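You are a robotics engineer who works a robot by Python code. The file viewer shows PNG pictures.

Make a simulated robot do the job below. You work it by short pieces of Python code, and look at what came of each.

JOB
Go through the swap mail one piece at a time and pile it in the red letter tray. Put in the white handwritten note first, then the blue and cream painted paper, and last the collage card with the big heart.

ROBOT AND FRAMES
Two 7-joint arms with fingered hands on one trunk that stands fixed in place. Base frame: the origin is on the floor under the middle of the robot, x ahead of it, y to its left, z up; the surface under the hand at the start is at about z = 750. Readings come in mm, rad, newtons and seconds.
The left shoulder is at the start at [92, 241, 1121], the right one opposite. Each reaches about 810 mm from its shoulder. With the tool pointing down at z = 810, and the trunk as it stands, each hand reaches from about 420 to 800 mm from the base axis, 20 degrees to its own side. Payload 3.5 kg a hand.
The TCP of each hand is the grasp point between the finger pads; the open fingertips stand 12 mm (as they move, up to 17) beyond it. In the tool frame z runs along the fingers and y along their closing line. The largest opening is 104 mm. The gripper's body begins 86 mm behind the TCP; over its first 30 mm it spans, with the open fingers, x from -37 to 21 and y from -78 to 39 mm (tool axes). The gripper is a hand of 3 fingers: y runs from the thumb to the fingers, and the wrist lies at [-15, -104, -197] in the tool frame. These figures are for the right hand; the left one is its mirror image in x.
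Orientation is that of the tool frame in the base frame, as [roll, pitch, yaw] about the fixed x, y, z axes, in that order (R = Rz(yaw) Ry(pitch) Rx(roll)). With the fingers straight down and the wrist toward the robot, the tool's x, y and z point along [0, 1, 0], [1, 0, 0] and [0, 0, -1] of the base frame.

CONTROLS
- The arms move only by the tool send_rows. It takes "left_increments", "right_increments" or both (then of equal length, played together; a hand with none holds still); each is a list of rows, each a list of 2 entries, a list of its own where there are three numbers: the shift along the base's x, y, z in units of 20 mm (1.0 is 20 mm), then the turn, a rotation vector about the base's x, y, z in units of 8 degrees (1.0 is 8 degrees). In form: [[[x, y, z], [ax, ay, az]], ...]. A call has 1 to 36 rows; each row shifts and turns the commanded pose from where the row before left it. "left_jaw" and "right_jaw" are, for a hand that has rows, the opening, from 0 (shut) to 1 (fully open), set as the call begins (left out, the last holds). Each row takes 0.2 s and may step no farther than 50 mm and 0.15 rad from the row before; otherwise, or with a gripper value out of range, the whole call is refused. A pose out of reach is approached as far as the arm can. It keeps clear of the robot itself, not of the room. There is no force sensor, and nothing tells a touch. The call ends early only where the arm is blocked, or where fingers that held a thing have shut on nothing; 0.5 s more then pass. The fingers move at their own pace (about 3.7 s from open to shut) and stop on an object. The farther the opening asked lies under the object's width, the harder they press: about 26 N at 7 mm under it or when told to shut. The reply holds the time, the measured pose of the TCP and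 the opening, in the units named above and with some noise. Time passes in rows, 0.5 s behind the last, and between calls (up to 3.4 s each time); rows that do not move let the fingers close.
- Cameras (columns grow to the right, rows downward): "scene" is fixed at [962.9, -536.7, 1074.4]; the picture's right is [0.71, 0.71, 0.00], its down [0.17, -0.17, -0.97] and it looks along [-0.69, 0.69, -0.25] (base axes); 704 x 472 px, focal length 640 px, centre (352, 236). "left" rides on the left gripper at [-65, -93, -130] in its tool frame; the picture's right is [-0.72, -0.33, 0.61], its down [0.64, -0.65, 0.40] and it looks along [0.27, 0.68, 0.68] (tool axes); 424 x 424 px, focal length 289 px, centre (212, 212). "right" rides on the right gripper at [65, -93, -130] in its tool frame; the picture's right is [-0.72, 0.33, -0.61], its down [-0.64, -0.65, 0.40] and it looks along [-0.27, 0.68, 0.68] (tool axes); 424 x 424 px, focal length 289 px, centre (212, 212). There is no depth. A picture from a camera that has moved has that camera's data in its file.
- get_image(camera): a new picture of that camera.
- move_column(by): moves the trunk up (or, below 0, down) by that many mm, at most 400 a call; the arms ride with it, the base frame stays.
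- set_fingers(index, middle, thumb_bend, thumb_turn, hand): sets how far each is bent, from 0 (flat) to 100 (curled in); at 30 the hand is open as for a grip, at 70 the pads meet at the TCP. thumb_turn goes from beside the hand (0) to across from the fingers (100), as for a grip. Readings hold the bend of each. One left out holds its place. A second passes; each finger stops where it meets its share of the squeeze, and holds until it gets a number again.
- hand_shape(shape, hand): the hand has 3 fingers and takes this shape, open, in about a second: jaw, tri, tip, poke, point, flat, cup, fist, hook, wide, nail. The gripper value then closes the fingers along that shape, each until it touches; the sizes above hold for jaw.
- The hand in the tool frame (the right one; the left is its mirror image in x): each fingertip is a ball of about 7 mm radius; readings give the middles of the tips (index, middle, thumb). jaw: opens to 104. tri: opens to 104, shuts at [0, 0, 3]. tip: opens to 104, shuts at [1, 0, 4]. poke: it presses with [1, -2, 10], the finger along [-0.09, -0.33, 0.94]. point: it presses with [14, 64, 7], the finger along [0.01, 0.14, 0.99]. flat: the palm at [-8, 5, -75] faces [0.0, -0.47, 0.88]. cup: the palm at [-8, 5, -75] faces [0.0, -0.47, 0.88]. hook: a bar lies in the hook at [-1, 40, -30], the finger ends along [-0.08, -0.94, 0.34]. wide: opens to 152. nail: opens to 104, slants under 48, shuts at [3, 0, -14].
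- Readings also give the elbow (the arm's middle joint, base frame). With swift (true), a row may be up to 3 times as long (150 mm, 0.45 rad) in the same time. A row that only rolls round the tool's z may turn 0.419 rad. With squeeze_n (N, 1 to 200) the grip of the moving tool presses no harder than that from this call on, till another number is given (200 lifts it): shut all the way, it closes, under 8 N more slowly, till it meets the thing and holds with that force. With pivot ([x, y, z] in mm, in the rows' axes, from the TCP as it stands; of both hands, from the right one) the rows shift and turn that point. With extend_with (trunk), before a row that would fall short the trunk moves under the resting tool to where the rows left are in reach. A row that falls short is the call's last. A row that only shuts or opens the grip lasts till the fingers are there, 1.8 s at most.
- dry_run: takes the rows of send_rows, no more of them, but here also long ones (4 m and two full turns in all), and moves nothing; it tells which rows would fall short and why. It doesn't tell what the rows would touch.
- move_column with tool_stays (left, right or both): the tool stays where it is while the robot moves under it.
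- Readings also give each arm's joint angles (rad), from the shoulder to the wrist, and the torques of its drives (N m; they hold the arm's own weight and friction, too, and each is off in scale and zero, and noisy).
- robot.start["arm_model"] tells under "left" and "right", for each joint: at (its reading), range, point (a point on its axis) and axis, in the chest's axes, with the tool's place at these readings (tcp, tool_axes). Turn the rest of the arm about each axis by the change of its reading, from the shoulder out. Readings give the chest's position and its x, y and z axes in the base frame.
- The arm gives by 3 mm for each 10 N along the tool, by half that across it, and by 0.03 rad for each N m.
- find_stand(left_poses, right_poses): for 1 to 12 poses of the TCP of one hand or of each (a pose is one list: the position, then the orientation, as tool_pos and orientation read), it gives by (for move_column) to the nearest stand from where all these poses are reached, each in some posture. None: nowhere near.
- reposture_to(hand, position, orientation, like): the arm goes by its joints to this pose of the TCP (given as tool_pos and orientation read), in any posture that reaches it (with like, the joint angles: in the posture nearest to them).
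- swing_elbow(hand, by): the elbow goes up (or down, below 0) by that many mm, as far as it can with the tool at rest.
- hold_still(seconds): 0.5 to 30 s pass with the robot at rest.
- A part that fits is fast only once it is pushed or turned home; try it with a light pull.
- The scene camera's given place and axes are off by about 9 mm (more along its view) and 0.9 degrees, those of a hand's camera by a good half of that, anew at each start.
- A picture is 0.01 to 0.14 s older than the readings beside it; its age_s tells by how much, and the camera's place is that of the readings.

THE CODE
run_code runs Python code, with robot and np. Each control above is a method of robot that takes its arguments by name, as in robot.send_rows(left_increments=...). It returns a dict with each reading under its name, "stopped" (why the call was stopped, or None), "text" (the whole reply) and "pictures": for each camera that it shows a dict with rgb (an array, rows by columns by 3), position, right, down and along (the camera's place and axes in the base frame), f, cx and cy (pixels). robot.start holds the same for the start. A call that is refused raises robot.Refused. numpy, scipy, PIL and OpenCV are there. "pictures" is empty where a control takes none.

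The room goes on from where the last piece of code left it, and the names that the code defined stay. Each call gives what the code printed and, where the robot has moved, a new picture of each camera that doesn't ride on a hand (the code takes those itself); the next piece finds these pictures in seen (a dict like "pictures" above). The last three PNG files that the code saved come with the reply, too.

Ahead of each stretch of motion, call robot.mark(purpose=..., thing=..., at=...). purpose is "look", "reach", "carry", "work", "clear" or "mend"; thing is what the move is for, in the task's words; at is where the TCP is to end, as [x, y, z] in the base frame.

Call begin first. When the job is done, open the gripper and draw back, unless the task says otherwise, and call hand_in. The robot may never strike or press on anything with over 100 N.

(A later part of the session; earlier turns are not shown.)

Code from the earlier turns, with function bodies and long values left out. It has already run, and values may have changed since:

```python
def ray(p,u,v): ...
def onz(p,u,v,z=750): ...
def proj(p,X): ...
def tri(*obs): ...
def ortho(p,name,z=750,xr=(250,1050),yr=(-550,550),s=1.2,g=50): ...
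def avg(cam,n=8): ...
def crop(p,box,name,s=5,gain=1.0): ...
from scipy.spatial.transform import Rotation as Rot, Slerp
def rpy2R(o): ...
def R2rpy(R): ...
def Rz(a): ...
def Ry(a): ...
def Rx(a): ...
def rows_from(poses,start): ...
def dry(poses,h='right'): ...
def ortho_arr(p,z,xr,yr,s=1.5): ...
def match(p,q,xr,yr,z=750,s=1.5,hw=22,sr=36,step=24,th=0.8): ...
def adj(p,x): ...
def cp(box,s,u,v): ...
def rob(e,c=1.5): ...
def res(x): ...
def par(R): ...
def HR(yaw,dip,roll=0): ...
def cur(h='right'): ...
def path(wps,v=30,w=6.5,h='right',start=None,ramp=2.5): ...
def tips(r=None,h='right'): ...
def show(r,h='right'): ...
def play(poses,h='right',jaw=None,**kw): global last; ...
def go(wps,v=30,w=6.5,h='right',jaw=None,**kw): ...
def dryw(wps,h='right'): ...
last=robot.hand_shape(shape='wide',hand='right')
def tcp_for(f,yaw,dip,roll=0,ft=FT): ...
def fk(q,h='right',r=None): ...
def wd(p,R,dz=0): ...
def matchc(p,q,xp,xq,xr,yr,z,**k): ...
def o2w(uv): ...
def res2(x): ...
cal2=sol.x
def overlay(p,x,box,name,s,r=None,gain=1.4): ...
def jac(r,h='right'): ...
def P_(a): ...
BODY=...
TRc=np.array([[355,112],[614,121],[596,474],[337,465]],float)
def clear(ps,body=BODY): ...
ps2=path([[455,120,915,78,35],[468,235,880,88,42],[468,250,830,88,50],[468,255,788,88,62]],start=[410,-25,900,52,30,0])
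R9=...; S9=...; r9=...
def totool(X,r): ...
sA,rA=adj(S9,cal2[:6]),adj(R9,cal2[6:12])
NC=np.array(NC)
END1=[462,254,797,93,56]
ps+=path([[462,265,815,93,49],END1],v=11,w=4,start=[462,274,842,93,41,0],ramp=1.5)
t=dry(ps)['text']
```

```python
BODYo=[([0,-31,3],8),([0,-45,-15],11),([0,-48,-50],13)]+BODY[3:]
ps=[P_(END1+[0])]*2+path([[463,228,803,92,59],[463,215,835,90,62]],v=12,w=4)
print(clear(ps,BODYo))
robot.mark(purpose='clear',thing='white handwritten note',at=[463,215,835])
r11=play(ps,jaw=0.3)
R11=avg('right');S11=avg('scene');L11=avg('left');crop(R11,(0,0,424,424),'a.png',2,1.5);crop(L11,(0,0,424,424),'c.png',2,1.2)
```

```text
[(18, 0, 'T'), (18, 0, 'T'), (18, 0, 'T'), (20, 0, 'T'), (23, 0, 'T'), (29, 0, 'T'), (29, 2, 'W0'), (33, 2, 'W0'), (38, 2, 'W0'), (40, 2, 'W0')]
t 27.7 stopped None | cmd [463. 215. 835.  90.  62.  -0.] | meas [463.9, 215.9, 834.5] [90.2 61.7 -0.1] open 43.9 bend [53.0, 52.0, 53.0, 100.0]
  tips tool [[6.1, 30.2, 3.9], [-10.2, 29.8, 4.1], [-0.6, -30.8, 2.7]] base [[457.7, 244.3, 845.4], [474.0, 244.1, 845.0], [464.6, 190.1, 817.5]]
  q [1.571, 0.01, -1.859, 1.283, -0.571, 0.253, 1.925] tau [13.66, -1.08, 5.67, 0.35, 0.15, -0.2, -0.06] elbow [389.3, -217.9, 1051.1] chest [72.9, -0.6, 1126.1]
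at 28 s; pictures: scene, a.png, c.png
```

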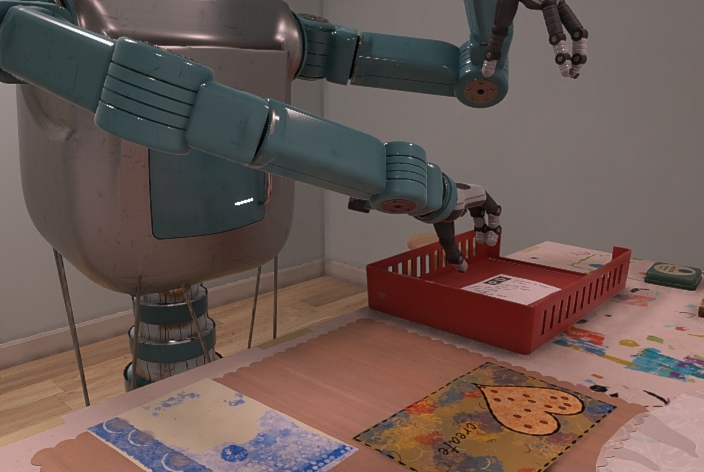

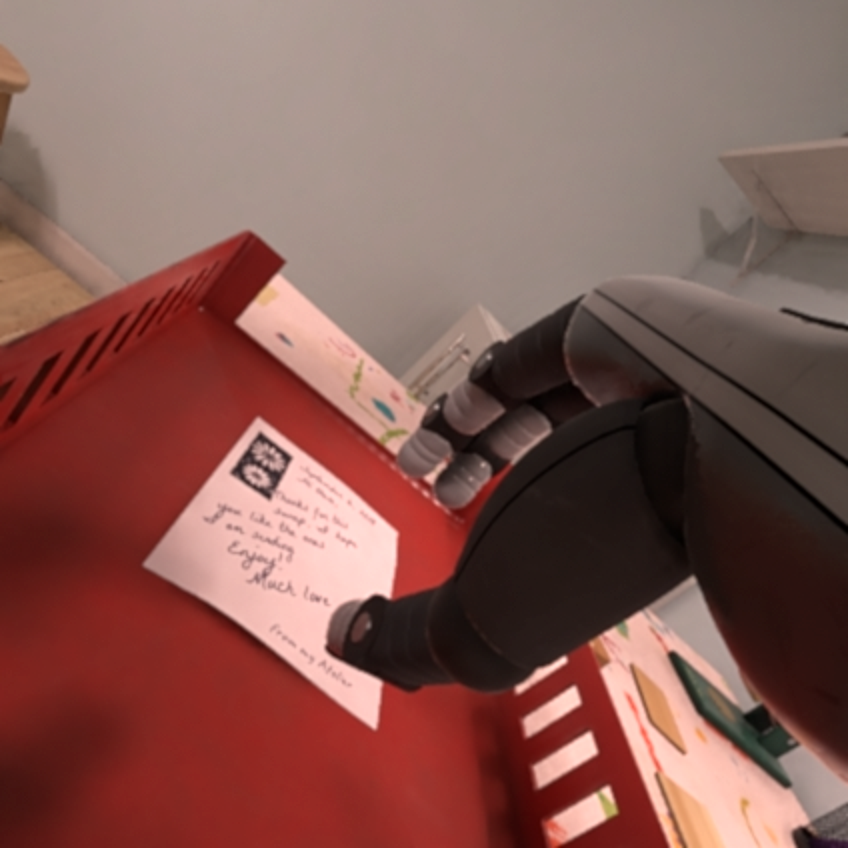

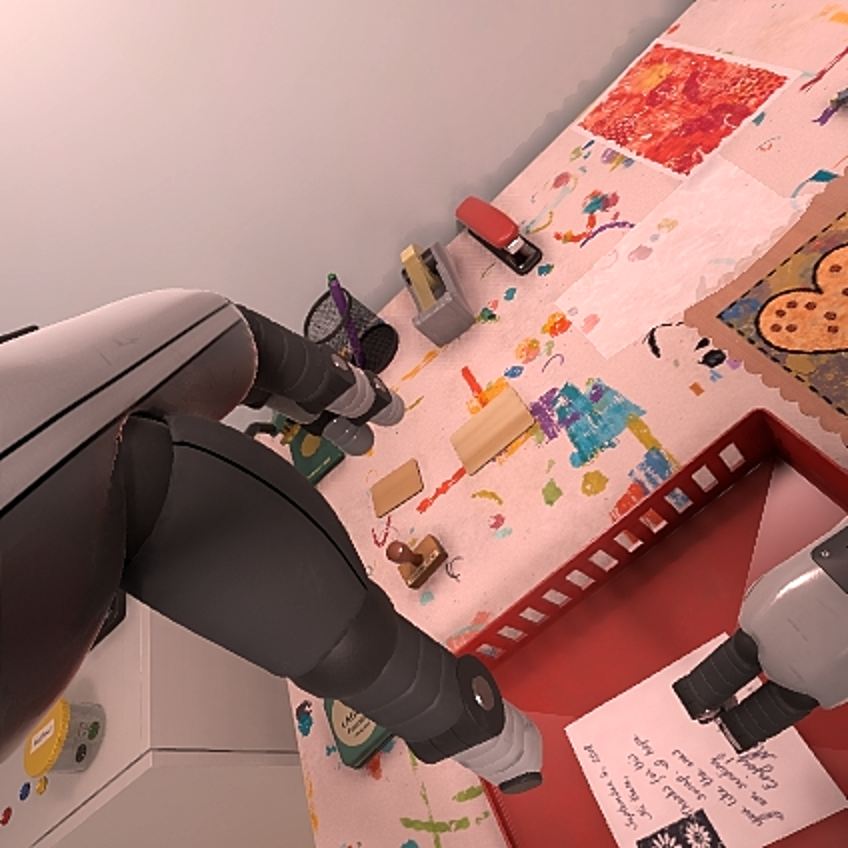

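```python
rA=adj(R11,cal2[6:12]);print('note',[onz(rA,u/2,v/2,754).round() for u,v in [(258,417),(398,535),(377,729),(143,565)]])
BODYw=[([0,-83,-15],8),([0,-65,-30],11),([0,-52,-55],14),([-2,83,-14],7)]+BODY[3:]
H2=tcp_for([447,-246,772],8,68,-2)
wps=[[463,190,875,85,63,0],[465,70,875,62,64,0],[450,-130,795,28,62,0],H2+[12,12,22,3,-2,0],H2]
ps=path(wps,v=32,w=6.5)
print(len(ps),clear(ps,BODYw));print([round(wd(*a)) for a in ps])
more=[P_(tcp_for([447,-246,754],8,68,-2)),P_(tcp_for([365,-252,754],8,68,-2)),P_(tcp_for([365,-252,764],8,65,-2)),P_(tcp_for([372,-252,785],8,53,-2)),P_([337,-254,758,8,25,0])]
t=dry(ps+more)['text'];print(t)
```

```text
note [array([418., 375., 754.]), array([527., 372., 754.]), array([524., 234., 754.]), array([416., 236., 754.])]
20 [(8, 0, 'W0'), (17, 0, 'W0'), (33, 0, 'W0'), (52, 0, 'W0'), (76, 0, 'W0'), (93, 0, 'T'), (92, 0, 'T'), (86, 0, 'T'), (75, 0, 'T'), (61, 0, 'T'), (47, 0, 'T'), (32, 0, 'T'), (18, 0, 'T'), (6, 0, 'T'), (-1, 0, 'T'), (1, 0, 'T'), (13, 1, 'T'), (25, 1, 'T'), (25, 3, 'T'), (16, 3, 'T')]
[491, 475, 446, 417, 390, 364, 341, 322, 308, 298, 291, 287, 286, 284, 278, 272, 267, 267, 273, 278]
every row is in reach
right fingertips at the last pose, as now bent (base frame): [[353.0, -245.0, 783.0], [355.0, -262.0, 783.0], [327.0, -255.0, 728.0]]
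at 28 s; pictures: scene
```

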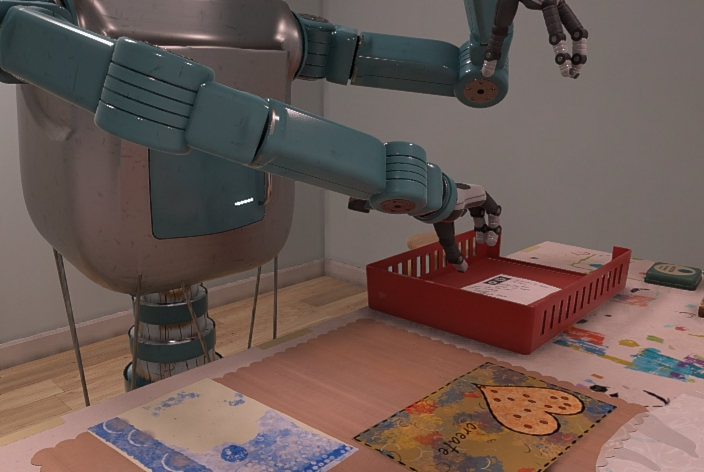

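```python
C2=tcp_for([447,-246,754],8,68,-2)
wps=[[462,200,875,86,62,0],[445,70,872,62,58,0],[405,-95,800,30,56,0],H2+[2,22,24,3,-5,0],H2]
ps=path(wps,v=32,w=6.5)
ps+=[P_(tcp_for([447,-246,z],8,68,-2)) for z in [765,760,756.5,754]]
cl=clear(ps,BODYw);print(len(ps),cl);print([round(wd(*a)) for a in ps])
t=dry(ps+more)['text'];print(t)
if 'every row' in t and min(c[0] for c in cl[1:-4])>=14:
    robot.mark(purpose='reach',thing='blue and cream painted paper',at=C2[:3].round().tolist())
    r12=play(ps,jaw=1.0)
    R12=avg('right');S12=avg('scene');crop(R12,(0,0,424,424),'a.png',2,1.5);crop(S12,(40,290,380,472),'b.png',4,1.3)
```

```text
23 [(10, 0, 'W0'), (21, 0, 'W0'), (28, 0, 'W0'), (46, 0, 'W0'), (69, 0, 'W0'), (83, 0, 'T'), (80, 0, 'T'), (70, 0, 'T'), (56, 0, 'T'), (41, 0, 'T'), (25, 0, 'T'), (16, 0, 'T'), (18, 0, 'T'), (25, 1, 'T'), (29, 1, 'T'), (33, 1, 'T'), (37, 1, 'T'), (26, 3, 'T'), (16, 3, 'T'), (9, 3, 'T'), (4, 3, 'T'), (0, 3, 'T'), (-2, 3, 'T')]
[492, 477, 444, 410, 379, 349, 321, 299, 283, 273, 268, 266, 264, 261, 259, 259, 265, 273, 278, 284, 288, 292, 294]
every row is in reach
right fingertips at the last pose, as now bent (base frame): [[352.0, -245.0, 783.0], [355.0, -262.0, 783.0], [327.0, -255.0, 728.0]]
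t 32.8 stopped None | cmd [ 375.8 -254.9  711.7    8.    68.    -2. ] | meas [377.3, -254.3, 711.7] [ 8.2 67.7 -2.2] open 152.2 bend [14.0, 15.0, 0.0, 100.0]
  tips tool [[6.0, 82.9, -14.3], [-11.1, 84.0, -13.9], [-0.4, -84.6, -15.1]] base [[446.8, -236.5, 756.1], [450.4, -253.2, 756.8], [294.3, -267.4, 693.6]]
  q [1.122, 1.176, -2.149, 2.283, -0.721, -1.192, 1.969] tau [4.52, 2.98, 1.54, 2.27, -0.4, -0.02, -0.05] elbow [190.4, -511.1, 1023.5] chest [72.6, -0.5, 1126.3]
at 33 s; pictures: scene, a.png, b.png
```

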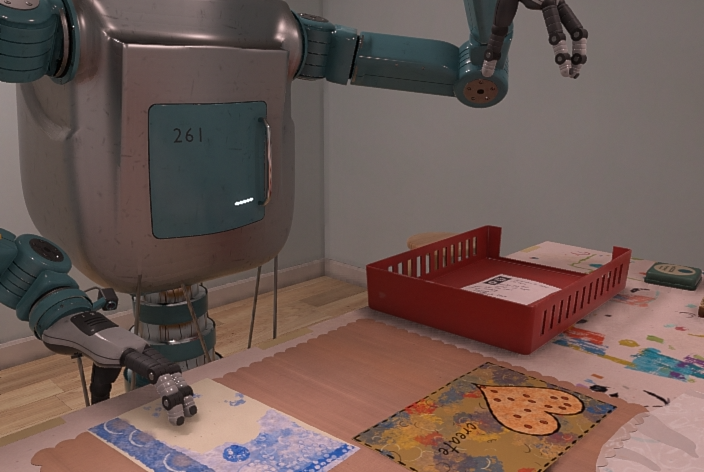

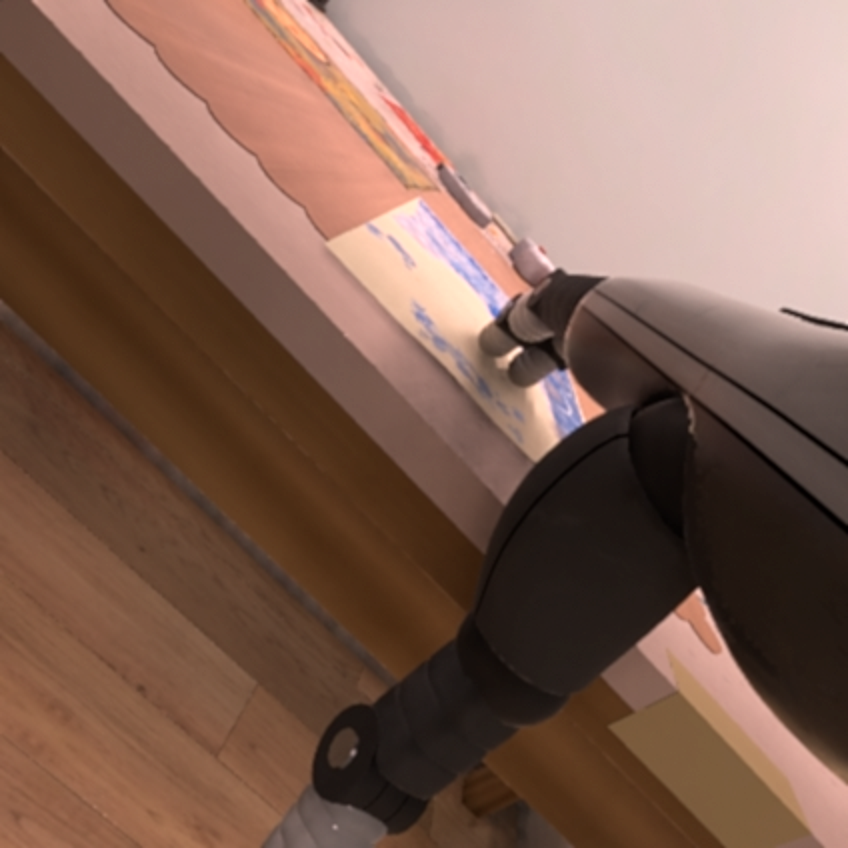

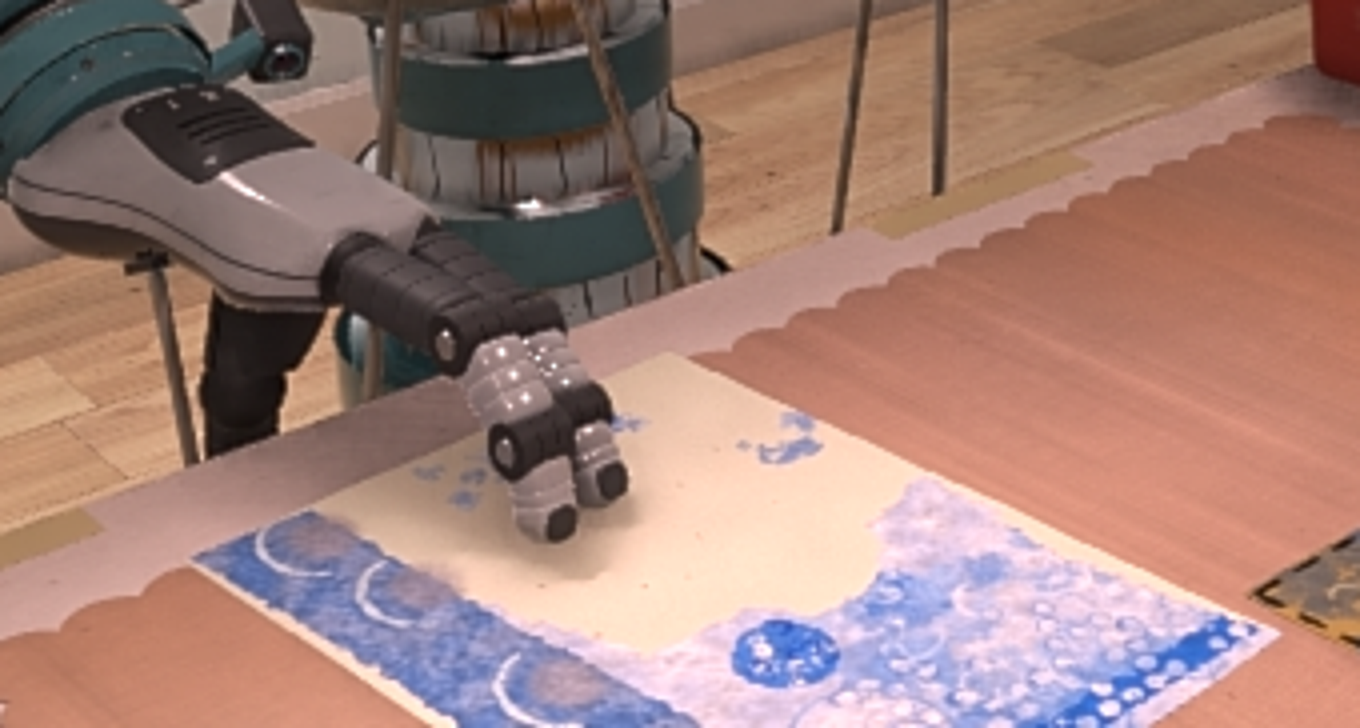

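```python
E2=tcp_for([364,-251,753.5],8,68,-2)
robot.mark(purpose='work',thing='blue and cream painted paper',at=E2[:3].round().tolist())
s0=tcp_for([446,-246,753.2],8,68,-2)
ps=[P_(s0)]+path([E2],v=10,start=s0)
r13=play(ps)
R13=avg('right');S13=avg('scene');crop(R13,(0,0,424,424),'a.png',2,1.5);crop(S13,(0,290,340,472),'b.png',4,1.3)
ortho(adj(S13,cal2[:6]),'c.png',750,(280,560),(-380,-80),3,20)
```

```text
t 35.7 stopped None | cmd [ 292.8 -259.9  711.2    8.    68.    -2. ] | meas [295.3, -258.7, 712.8] [ 8.  67.4 -2.1] open 151.4 bend [14.0, 16.0, 0.0, 100.0]
  tips tool [[6.5, 81.7, -13.9], [-11.1, 82.2, -12.2], [-0.4, -84.6, -15.1]] base [[363.6, -241.0, 756.8], [367.1, -258.3, 756.0], [212.4, -271.4, 694.2]]
  q [0.843, 1.255, -2.14, 2.368, -0.995, -1.316, 1.983] tau [1.31, 4.83, -0.63, 2.89, 0.01, 0.14, -0.1] elbow [149.1, -521.6, 1018.7] chest [72.6, 0.1, 1123.7]
at 36 s; pictures: scene, a.png, b.png, c.png
```

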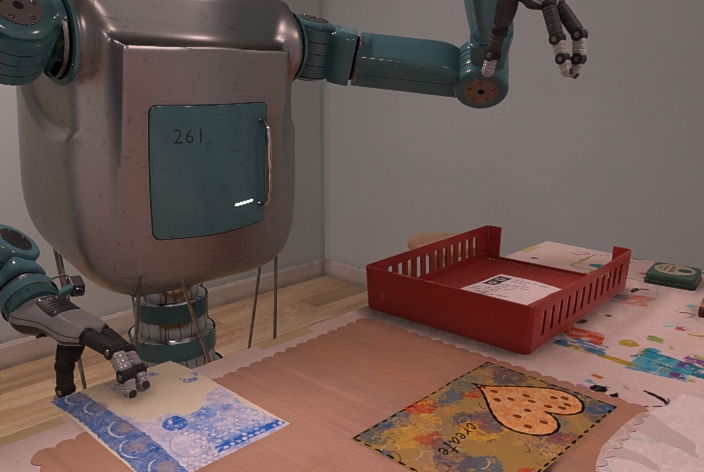

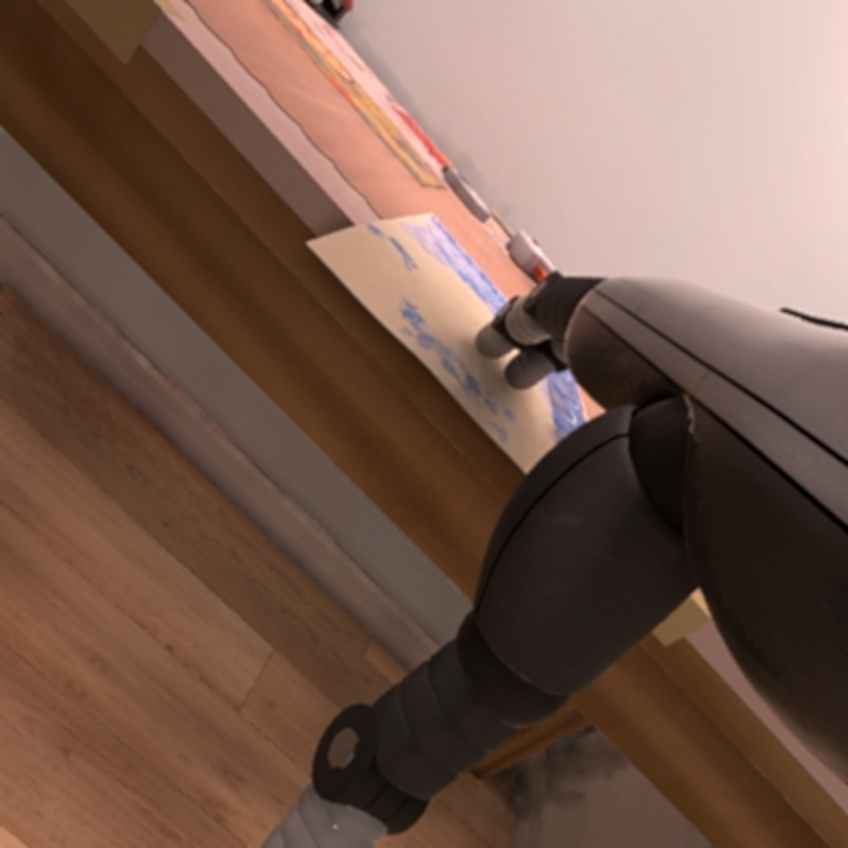

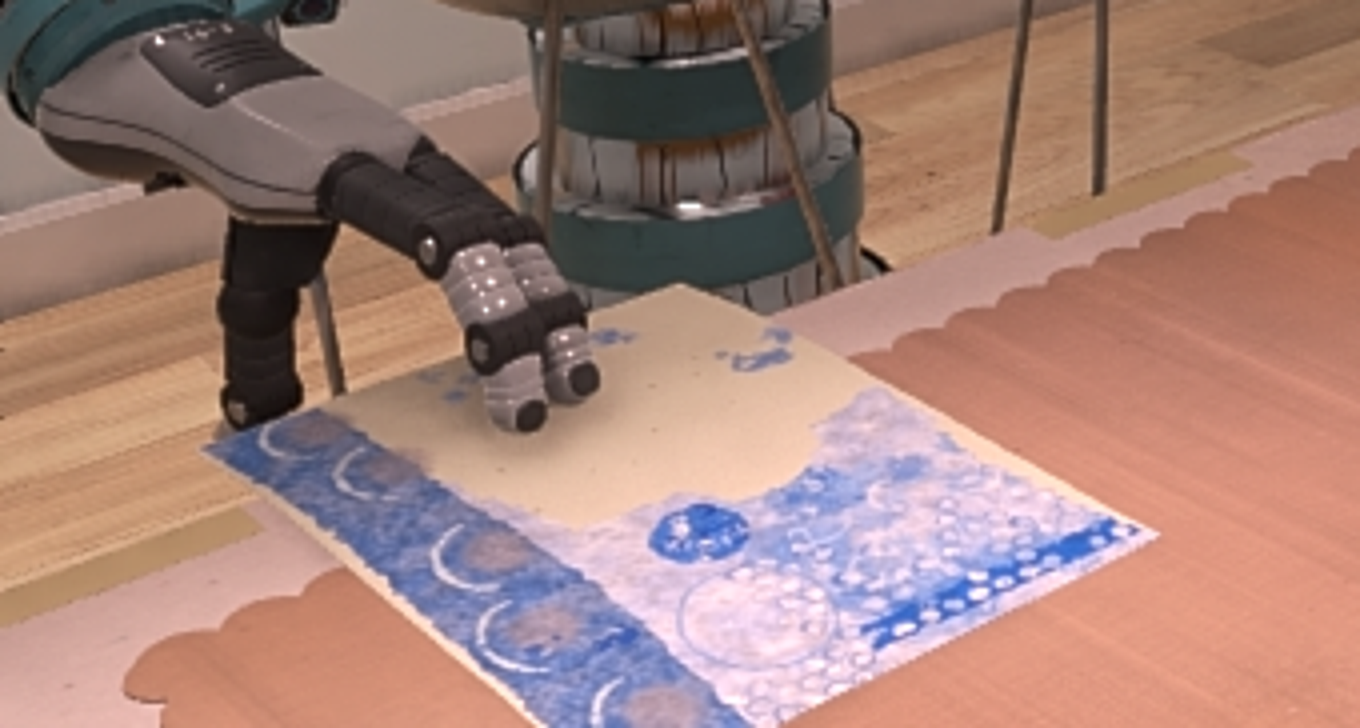

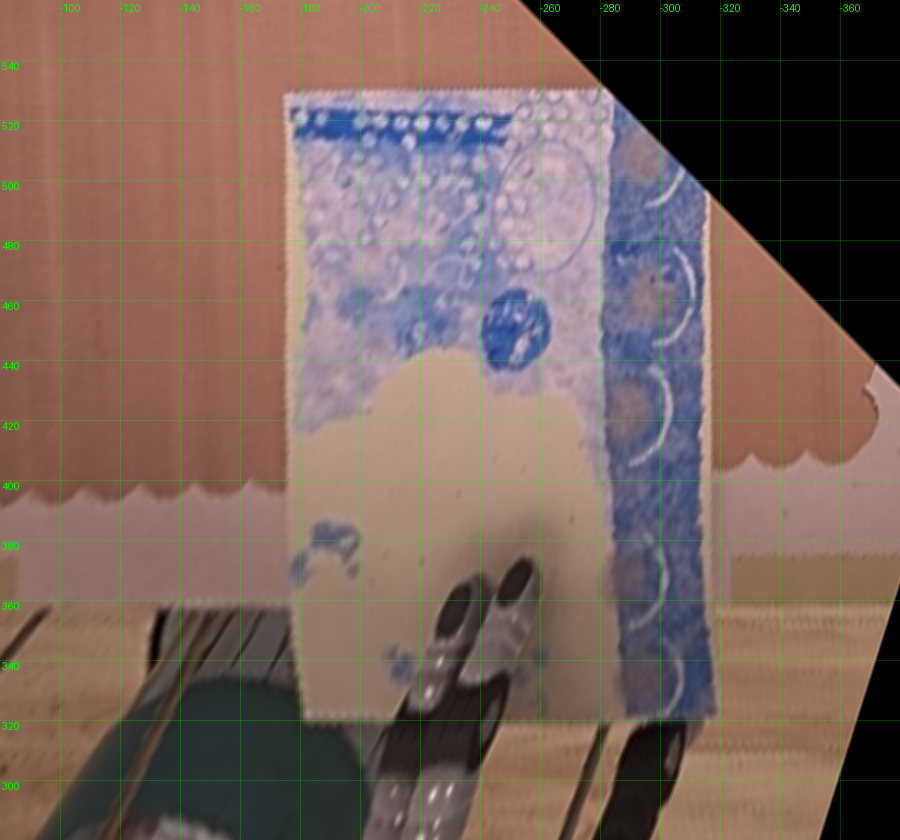

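```python
G2=[337,-248,755,4,22,0]
ps=[P_(tcp_for(f,y,d,ro)) for f,y,d,ro in [([364,-251,758],8,67.5,-2),([364,-251,765],8,65,-2),([366,-251,774],7.5,60,-2),([369,-250,783],7,54,-1.5),([371,-250,790],6.5,50,-1)]]
ps2=path([G2],v=12,w=4.2,start=np.r_[ps[-1][0],6.5,50,-1])
nxt=path([[352,-244,800,8,23],[440,-170,885,32,22],[455,-80,950,56,20]],start=G2)
print([round(wd(*a)) for a in ps+ps2+nxt],clear(nxt))
t=dry(ps+ps2)['text'];print(t);print(dry(ps+ps2+nxt)['text'])
if 'every row' in t:
    robot.mark(purpose='reach',thing='blue and cream painted paper',at=G2[:3])
    play(ps);r14=play(ps2,jaw=0.2)
    R14=avg('right');S14=avg('scene');crop(R14,(0,0,424,424),'a.png',2,1.8);crop(S14,(0,290,340,472),'b.png',4,1.3)
```

```text
[271, 274, 286, 303, 314, 317, 325, 335, 346, 357, 368, 380, 388, 391, 382, 363, 340, 327, 320, 317, 316, 314, 313, 314, 318, 322, 324] [(10, 0, 'T'), (17, 0, 'T'), (31, 1, 'T'), (43, 1, 'T'), (57, 1, 'T'), (71, 1, 'T'), (85, 1, 'T'), (97, 4, 'T'), (98, 5, 'T'), (102, 5, 'T'), (109, 5, 'T'), (116, 5, 'T'), (119, 5, 'T')]
every row is in reach
right fingertips at the last pose, as now bent (base frame): [[355.0, -240.0, 835.0], [357.0, -257.0, 836.0], [292.0, -251.0, 682.0]]
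every row is in reach
right fingertips at the last pose, as now bent (base frame): [[459.0, -63.0, 1031.0], [473.0, -72.0, 1031.0], [432.0, -115.0, 875.0]]
t 37.5 stopped None | cmd [ 316.  -254.7  727.6    6.5   50.    -1. ] | meas [317.1, -253.5, 726.5] [ 6.4 50.1 -1.2] open 152.0 bend [15.0, 16.0, 0.0, 100.0]
  tips tool [[6.5, 81.7, -13.9], [-11.1, 82.2, -12.2], [-0.4, -84.6, -15.1]] base [[369.7, -239.8, 789.4], [373.1, -257.1, 788.8], [243.1, -263.1, 683.9]]
  q [0.735, 1.143, -2.11, 2.208, -1.295, -1.52, 2.122] tau [3.45, 5.6, 0.79, 3.94, -0.84, -0.39, -0.09] elbow [154.2, -505.7, 985.5] chest [72.6, 0.0, 1123.7]
t 39.8 stopped None | cmd [ 337. -248.  755.    4.   22.    0.] | meas [336.7, -248.7, 753.4] [ 4.  22.  -0.2] open 33.4 bend [59.0, 58.0, 56.0, 100.0]
  tips tool [[6.0, 22.5, 4.0], [-11.2, 22.3, 4.2], [-0.4, -26.0, 2.9]] base [[348.4, -241.8, 772.8], [349.7, -259.0, 772.5], [329.7, -249.7, 728.2]]
  q [0.525, 0.951, -1.909, 1.861, -1.662, -1.806, 2.236] tau [3.66, 5.05, 0.57, 3.3, -0.79, -0.51, -0.05] elbow [146.2, -470.5, 932.3] chest [72.8, -1.4, 1125.4]
at 40 s; pictures: scene, a.png, b.png
```

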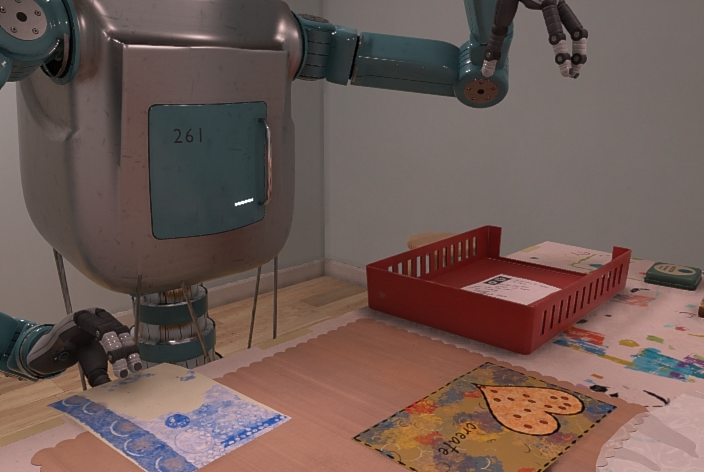

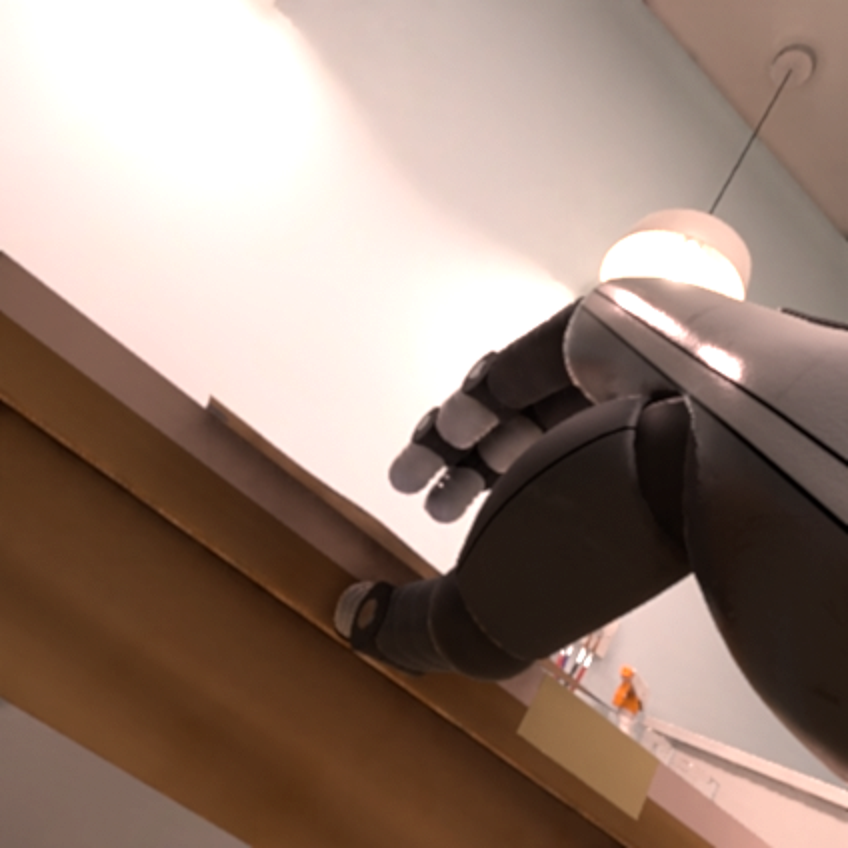

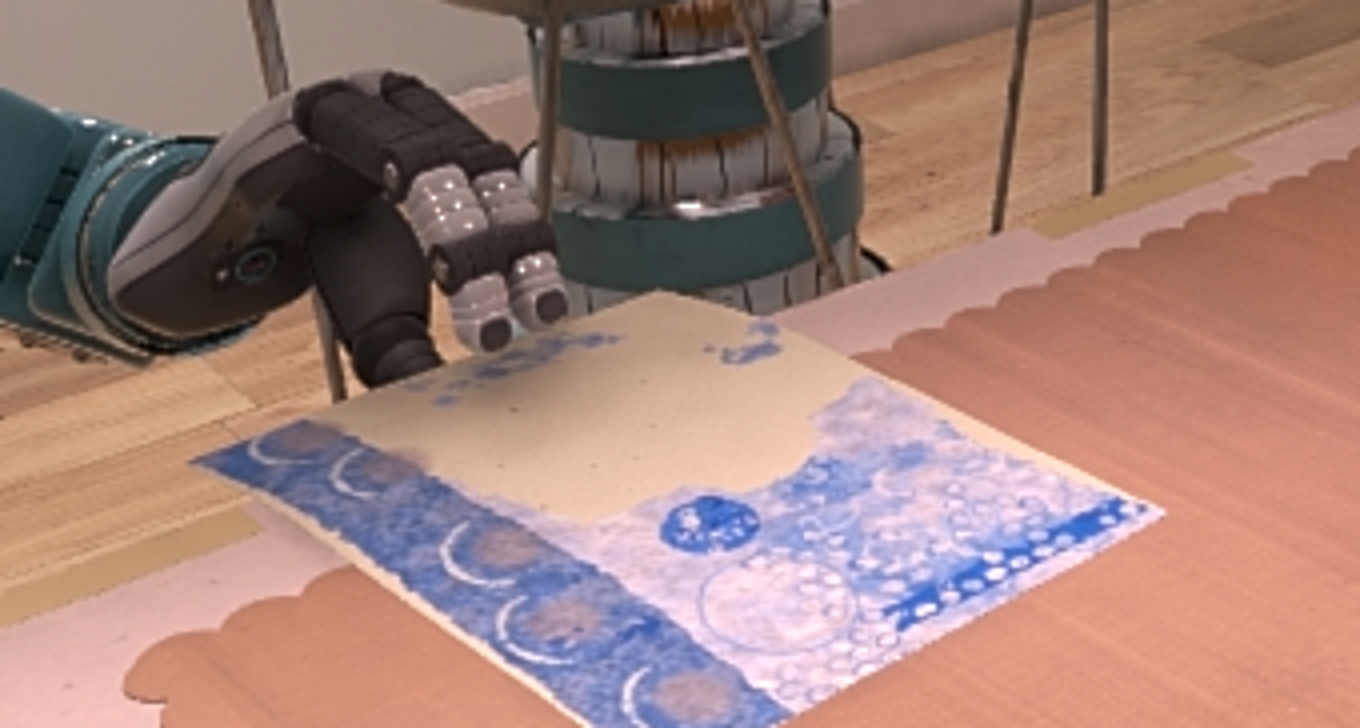

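```python
X,e=tri((adj(S14,cal2[:6]),*cp((0,290),4,657,290)),(adj(R14,cal2[6:12]),211/2,396/2));print(X,e)
if X[0]<324:
    ps=[P_([338,-248,z,4,22,0]) for z in [756,757.5,759,759]]
    r15=play(ps,jaw=0.0,squeeze_n=10)
    R15=avg('right');S15=avg('scene');crop(R15,(0,0,424,424),'a.png',2,1.8);crop(S15,(0,290,340,472),'b.png',4,1.3)
```

```text
[ 304.7 -180.5  743.4] [0.7, 0.7]
t 41.2 stopped None | cmd [ 338. -248.  759.    4.   22.    0.] | meas [339.5, -247.5, 757.1] [ 4.  22.1 -0.2] open 0.0 bend [69.0, 70.0, 68.0, 100.0]
  tips tool [[6.1, 5.6, 5.0], [-10.6, 5.8, 4.2], [1.0, -10.8, 3.2]] base [[345.8, -240.9, 760.4], [346.3, -257.6, 760.9], [338.3, -246.6, 745.9]]
  q [0.485, 0.967, -1.85, 1.876, -1.681, -1.772, 2.229] tau [3.09, 4.54, 0.74, 3.05, -0.86, -0.53, -0.03] elbow [138.8, -470.8, 932.1] chest [72.8, -1.4, 1125.6]
at 42 s; pictures: scene, a.png, b.png
```

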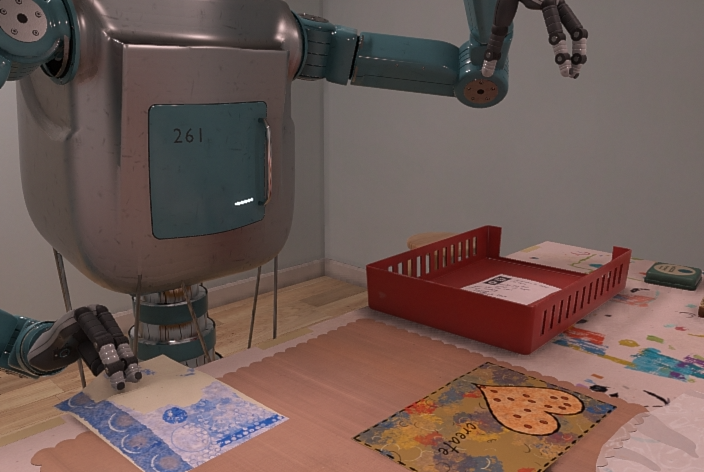

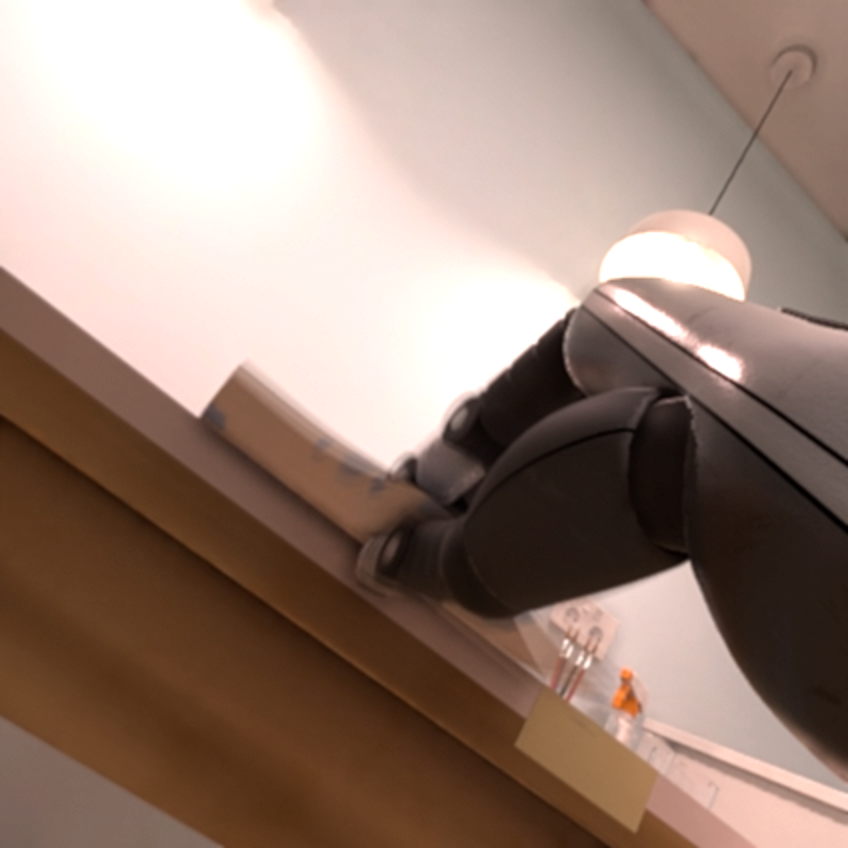

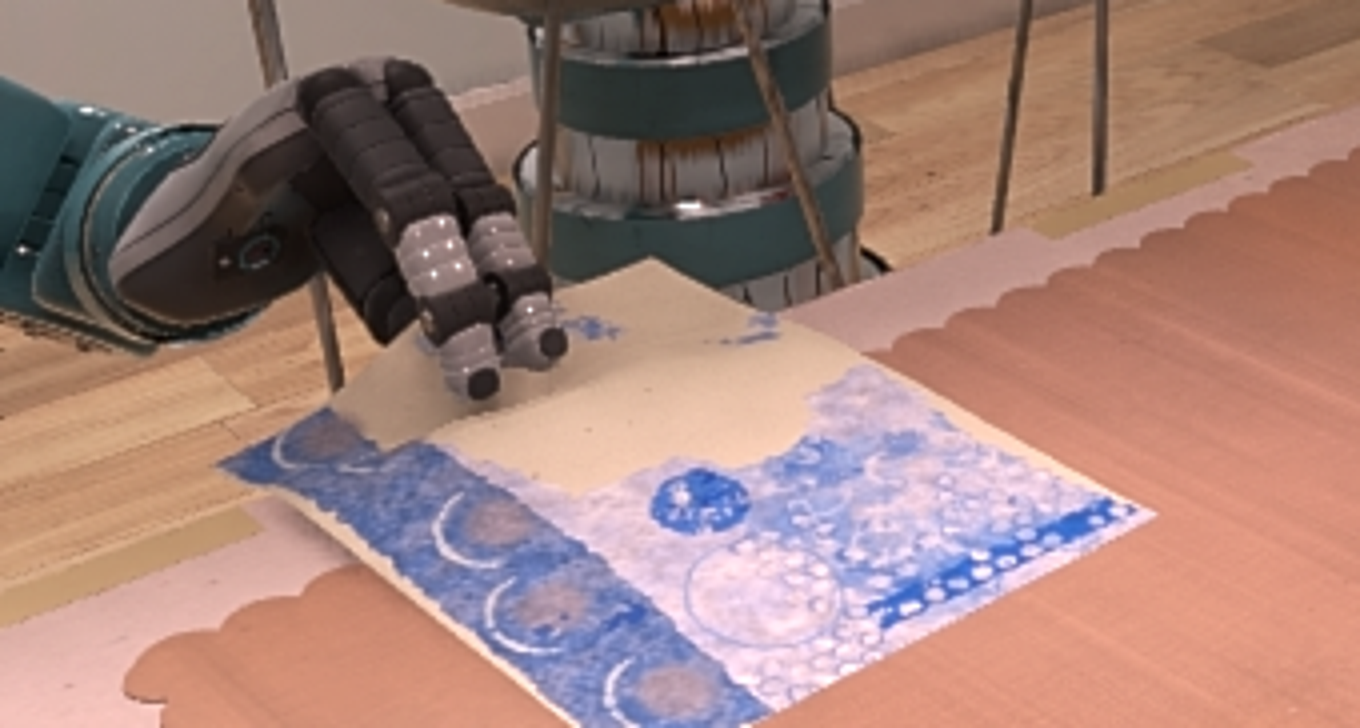

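```python
ps=path([[352,-243,825,9,20],[420,-185,900,30,19],[450,-100,945,54,18]],v=24,w=5)
ps2=path([[460,60,945,82,24],[465,190,905,94,32],[465,235,872,94,37],[466,212,805,94,58]],start=[450,-100,945,54,18,0])
print([round(wd(*a)) for a in ps+ps2],clear(ps+ps2))
t=dry(ps+ps2)['text'];print(t)
if 'every row' in t:
    robot.mark(purpose='carry',thing='blue and cream painted paper',at=[466,212,805])
    r16=play(ps)
    R16=avg('right');S16=avg('scene');crop(R16,(0,0,424,424),'a.png',2,1.5);crop(S16,(170,120,470,340),'b.png',4,1.3)
```

```text
[381, 368, 349, 332, 318, 309, 304, 302, 301, 302, 305, 310, 317, 323, 326, 330, 340, 354, 370, 386, 402, 420, 441, 462, 482, 497, 512, 524, 525, 524, 522, 520] [(11, 0, 'T'), (19, 0, 'T'), (36, 1, 'T'), (49, 1, 'T'), (62, 1, 'T'), (76, 1, 'T'), (89, 1, 'T'), (102, 1, 'T'), (113, 4, 'T'), (110, 5, 'T'), (107, 5, 'T'), (105, 5, 'T'), (106, 5, 'T'), (107, 5, 'T'), (108, 5, 'T'), (108, 5, 'T'), (109, 5, 'T'), (113, 5, 'T'), (117, 5, 'T'), (122, 5, 'T'), (127, 5, 'T'), (113, 1, 'W0'), (96, 1, 'W0'), (83, 1, 'W0'), (75, 1, 'W0'), (69, 2, 'W0'), (67, 2, 'W0'), (50, 6, 'W0'), (46, 6, 'W0'), (39, 2, 'W0'), (29, 2, 'W0'), (24, 2, 'W0')]
right hand would fall short: row 20, 21, 22, 23, 24 (row 20: joint 3, 7 at its end (1 is at the shoulder); short by 19.0 mm and 0.07 rad; another posture of the arm reaches the last pose; with extend_with the robot looks for a place from which the rows are in reach)
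right fingertips at the last pose, as now bent (base frame): [[459.0, 216.0, 802.0], [479.0, 216.0, 801.0], [467.0, 208.0, 798.0]]
at 42 s; pictures: scene
```

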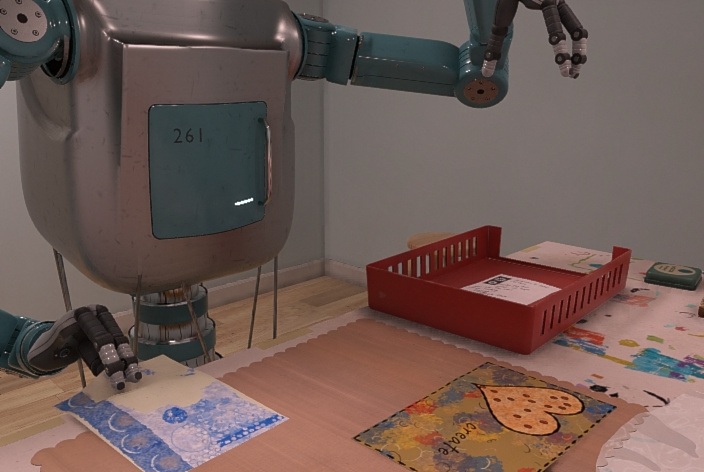

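```python
def carry2(d1,d2,z,x=450,yw=54):
    a=path([[352,-243,825,9,22],[420,-185,900,30,(22+d1)/2],[x,-90,z,yw,d1]],v=24,w=5)
    b=path([[458,70,z,80,d2],[465,190,915,92,max(d2,34)],[465,235,872,94,38],[466,212,805,94,58]],start=[x,-90,z,yw,d1,0])
    return a,b
for args in [(24,28,950),(28,32,960),(30,34,960),(24,28,930),(24,28,950,420,48),(28,32,950,420,48)]:
    a,b=carry2(*args);print(args,len(a+b),min(round(wd(*k)) for k in a+b),dry(a+b)['text'].split('\n')[0][:170])
```

```text
(24, 28, 950) 32 287 right hand would fall short: row 21, 22, 23, 24, 25, 27 (row 21: joint 3, 7 at its end (1 is at the shoulder); short by 19.0 mm and 0.052 rad; another posture of the arm 
(28, 32, 960) 32 278 right hand would fall short: row 21, 22, 23, 24, 25 (row 21: joint 7 at its end (1 is at the shoulder); short by 29.0 mm and 0.07 rad; another posture of the arm reaches 
(30, 34, 960) 32 274 right hand would fall short: row 21, 22, 23, 24, 25 (row 21: joint 7 at its end (1 is at the shoulder); short by 27.0 mm and 0.07 rad; another posture of the arm reaches 
(24, 28, 930) 32 288 right hand would fall short: row 21, 22, 23, 24, 25, 26, 27 (row 21: joint 3, 7 at its end (1 is at the shoulder); short by 17.0 mm and 0.052 rad; another posture of the 
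(24, 28, 950, 420, 48) 33 267 right hand would fall short: row 22, 23, 24, 25, 26, 27 (row 22: joint 7 at its end (1 is at the shoulder); short by 26.0 mm and 0.07 rad; another posture of the arm reac
(28, 32, 950, 420, 48) 33 256 every row is in reach
at 42 s; pictures: scene
```

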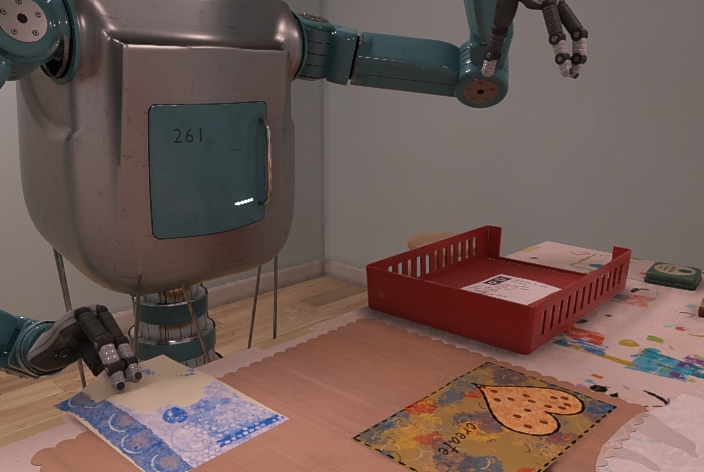

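```python
def track(ps,q=None):
    q=np.array(last['right_joint angles'] if q is None else q,float);out=[]
    p0,R0_,_=fk(q)
    for p,R in ps:
        for f in np.linspace(0,1,5)[1:]:
            pt=p0+(p-p0)*f;Rt=Rot.from_rotvec(Rot.from_matrix(R@R0_.T).as_rotvec()*f).as_matrix()@R0_
            a,A,_=fk(q);e=np.r_[(pt-a)/1000,Rot.from_matrix(Rt@A.T).as_rotvec()];J=[]
            for i in range(7):
                qq=q.copy();qq[i]+=1e-5;b,B,_=fk(qq);J.append(np.r_[(b-a)/1000,Rot.from_matrix(B@A.T).as_rotvec()]/1e-5)
            q=q+np.linalg.pinv(np.array(J).T)@e
        p0,R0_=p,R;out.append(np.r_[q,fk(q)[2][3]])
    return np.array(out)
for args in [(24,28,950),(28,32,950,420,48)]:
    a,b=carry2(*args);print(track(a+b)[::2].round(2))
```

```text
[[   0.49    0.99   -1.85    1.92   -1.69   -1.76    2.22  138.82 -479.03  938.74]
 [   0.55    1.1    -1.86    2.08   -1.71   -1.68    2.18  139.4  -497.78  966.23]
 [   0.64    1.22   -1.85    2.22   -1.71   -1.52    2.2   140.74 -515.51 1000.69]
 [   0.77    1.29   -1.81    2.29   -1.67   -1.3     2.27  146.5  -523.68 1024.17]
 [   0.9     1.31   -1.76    2.31   -1.65   -1.07    2.37  155.28 -526.44 1038.52]
 [   1.02    1.3    -1.71    2.31   -1.66   -0.85    2.5   169.61 -524.46 1044.02]
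 [   1.13    1.22   -1.67    2.27   -1.7    -0.68    2.64  194.41 -515.87 1041.91]
 [   1.19    1.17   -1.66    2.24   -1.75   -0.6     2.74  210.71 -508.67 1040.03]
 [   1.24    1.08   -1.67    2.18   -1.82   -0.54    2.85  235.37 -494.33 1034.09]
 [   1.37    0.89   -1.73    2.05   -1.97   -0.48    3.08  286.   -457.5  1032.97]
 [   1.49    0.67   -1.81    1.9    -2.07   -0.48    3.28  333.4  -408.59 1044.44]
 [   1.58    0.45   -1.9     1.7    -2.14   -0.52    3.46  369.13 -348.59 1059.49]
 [   1.63    0.22   -1.98    1.46   -2.21   -0.59    3.62  387.83 -281.67 1067.2 ]
 [   1.61    0.01   -2.05    1.21   -2.25   -0.64    3.73  387.92 -218.45 1058.82]
 [   1.61   -0.1    -2.16    1.08   -2.29   -0.6     3.82  383.31 -187.13 1056.85]
 [   1.69   -0.14   -2.28    1.11   -2.31   -0.51    3.93  385.45 -177.85 1078.69]]
[[   0.49    0.99   -1.85    1.92   -1.69   -1.76    2.22  138.82 -478.97  938.65]
 [   0.55    1.09   -1.86    2.08   -1.71   -1.69    2.18  139.39 -497.38  965.57]
 [   0.64    1.22   -1.85    2.22   -1.71   -1.53    2.2   140.84 -515.07  999.74]
 [   0.77    1.29   -1.81    2.28   -1.65   -1.3     2.27  146.3  -523.82 1024.46]
 [   0.9     1.33   -1.76    2.33   -1.61   -1.06    2.35  152.61 -527.82 1041.35]
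 [   0.99    1.33   -1.71    2.39   -1.57   -0.86    2.37  159.77 -528.26 1048.95]
 [   1.07    1.27   -1.67    2.42   -1.47   -0.7     2.34  179.12 -521.87 1044.69]
 [   1.11    1.22   -1.65    2.43   -1.4    -0.63    2.29  193.35 -515.82 1040.39]
 [   1.17    1.15   -1.63    2.36   -1.44   -0.51    2.4   215.28 -504.96 1034.91]
 [   1.29    0.96   -1.63    2.18   -1.7    -0.35    2.78  265.75 -472.6  1029.14]
 [   1.5     0.74   -1.79    1.98   -1.98   -0.38    3.19  323.16 -425.13 1050.93]
 [   1.62    0.51   -1.9     1.78   -2.09   -0.46    3.41  363.71 -366.85 1070.63]
 [   1.65    0.29   -1.98    1.55   -2.16   -0.56    3.56  385.49 -302.95 1074.78]
 [   1.63    0.08   -2.04    1.31   -2.21   -0.64    3.67  390.33 -240.77 1066.31]
 [   1.59   -0.08   -2.12    1.1    -2.25   -0.66    3.77  383.68 -193.44 1053.58]
 [   1.66   -0.13   -2.25    1.09   -2.27   -0.55    3.87  384.58 -179.59 1070.95]
 [   1.72   -0.15   -2.32    1.12   -2.28   -0.5     3.94  385.69 -175.05 1085.13]]
at 42 s; pictures: none, as the robot has not moved
```

```python
def carry3(d1,d2,z1,z2,x=450,yw=50,y2=76):
    a=path([[356,-243,825,9,23],[435,-180,900,29,(20+d1)/2],[x,-75,z1,yw,d1]],v=24,w=5)
    b=path([[460,60,z2,y2,d2],[465,185,935,90,max(d2-4,36)],[465,235,880,93,42],[466,212,805,93,58]],start=[x,-75,z1,yw,d1,0])
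    return a,b
for args in [(34,40,950,970),(38,44,950,980),(42,48,955,985),(45,52,960,990,465)]:
    a,b=carry3(*args);print(args,len(a+b),min(round(wd(*k)) for k in a+b),dry(a+b)['text'].split('\n')[0][:170]);T=track(a+b);print(T[:,6].round(1),T[:,5].round(1))
```

```text
(34, 40, 950, 970) 33 269 every row is in reach
[2.2 2.2 2.2 2.2 2.2 2.2 2.2 2.3 2.3 2.3 2.3 2.3 2.3 2.2 2.2 2.1 2.1 2.1 2.1 2.1 2.2 2.2 2.1 2.  2.  1.9 1.8 1.8 1.7 1.8 1.8 1.9 1.9] [-1.8 -1.7 -1.7 -1.6 -1.5 -1.4 -1.3 -1.2 -1.1 -1.  -0.8 -0.7 -0.6 -0.6 -0.5 -0.5 -0.4 -0.4 -0.3 -0.2 -0.1  0.   0.1  0.2  0.3  0.4  0.5  0.5  0.6  0.5  0.5
  0.5  0.5]
(38, 44, 950, 980) 33 261 every row is in reach
[2.2 2.2 2.2 2.2 2.2 2.2 2.2 2.2 2.3 2.3 2.2 2.2 2.2 2.1 2.  2.  2.  1.9 1.9 1.9 1.9 1.9 1.9 1.9 1.8 1.7 1.7 1.6 1.6 1.6 1.7 1.7 1.8] [-1.8 -1.7 -1.7 -1.6 -1.5 -1.4 -1.3 -1.2 -1.  -0.9 -0.8 -0.7 -0.6 -0.5 -0.5 -0.5 -0.4 -0.4 -0.3 -0.2 -0.1 -0.   0.1  0.1  0.2  0.3  0.4  0.4  0.5  0.5  0.5
  0.4  0.4]
(42, 48, 955, 985) 33 253 every row is in reach
[2.2 2.2 2.2 2.2 2.2 2.2 2.2 2.2 2.2 2.2 2.2 2.1 2.  1.9 1.8 1.8 1.8 1.7 1.7 1.7 1.7 1.7 1.7 1.7 1.6 1.6 1.5 1.5 1.4 1.4 1.5 1.6 1.6] [-1.8 -1.7 -1.7 -1.6 -1.5 -1.4 -1.3 -1.1 -1.  -0.9 -0.8 -0.6 -0.6 -0.5 -0.5 -0.4 -0.4 -0.4 -0.3 -0.2 -0.1 -0.   0.   0.1  0.2  0.2  0.3  0.4  0.4  0.5  0.4
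  0.4  0.4]
(45, 52, 960, 990, 465) 33 255 every row is in reach
[2.2 2.2 2.2 2.2 2.2 2.2 2.2 2.2 2.2 2.2 2.1 2.  1.9 1.8 1.7 1.7 1.7 1.6 1.6 1.6 1.6 1.6 1.6 1.6 1.5 1.5 1.4 1.4 1.3 1.3 1.4 1.4 1.4] [-1.8 -1.7 -1.7 -1.6 -1.5 -1.4 -1.2 -1.1 -1.  -0.8 -0.7 -0.6 -0.5 -0.5 -0.4 -0.4 -0.4 -0.3 -0.3 -0.2 -0.1 -0.   0.   0.1  0.1  0.2  0.3  0.3  0.4  0.4  0.4
  0.4  0.4]
at 42 s; pictures: scene
```

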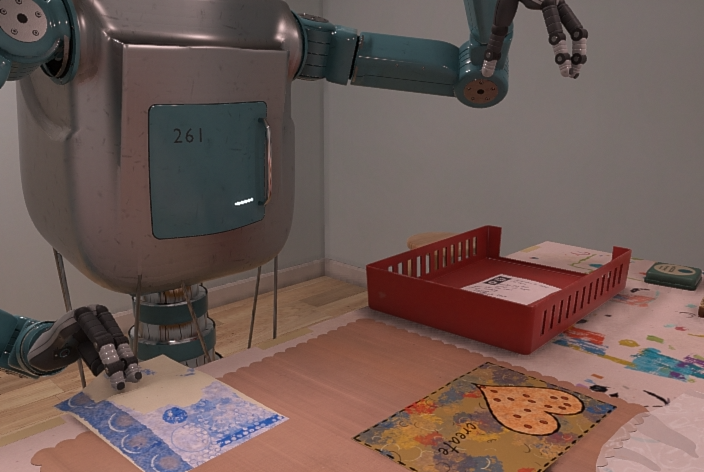

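```python
a,b=carry3(36,42,955,980);t=dry(a+b)['text'];print(t)
if 'every row' in t:
    robot.mark(purpose='carry',thing='blue and cream painted paper',at=[466,212,805])
    r16=play(a)
    R16=avg('right');S16=avg('scene');crop(R16,(0,0,424,424),'a.png',2,1.5);crop(S16,(170,100,470,340),'b.png',4,1.3)
```

```text
every row is in reach
right fingertips at the last pose, as now bent (base frame): [[458.0, 216.0, 802.0], [478.0, 217.0, 801.0], [467.0, 209.0, 798.0]]
t 45.9 stopped None | cmd [450. -75. 955.  50.  36.   0.] | meas [449.9, -74.2, 952.7] [50.  36.2 -0.1] open 0.0 bend [71.0, 71.0, 70.0, 100.0]
  tips tool [[7.1, 0.8, 3.9], [-11.1, 0.7, 3.9], [-0.9, -7.1, 4.5]] base [[446.8, -66.9, 951.0], [460.7, -78.6, 951.0], [450.2, -75.2, 944.3]]
  q [1.253, 1.164, -1.588, 2.396, -0.929, -0.445, 2.021] tau [7.81, 2.04, 4.6, 2.12, -0.57, -0.47, -0.02] elbow [217.0, -504.2, 1050.0] chest [72.8, -1.4, 1125.7]
at 46 s; pictures: scene, a.png, b.png
```

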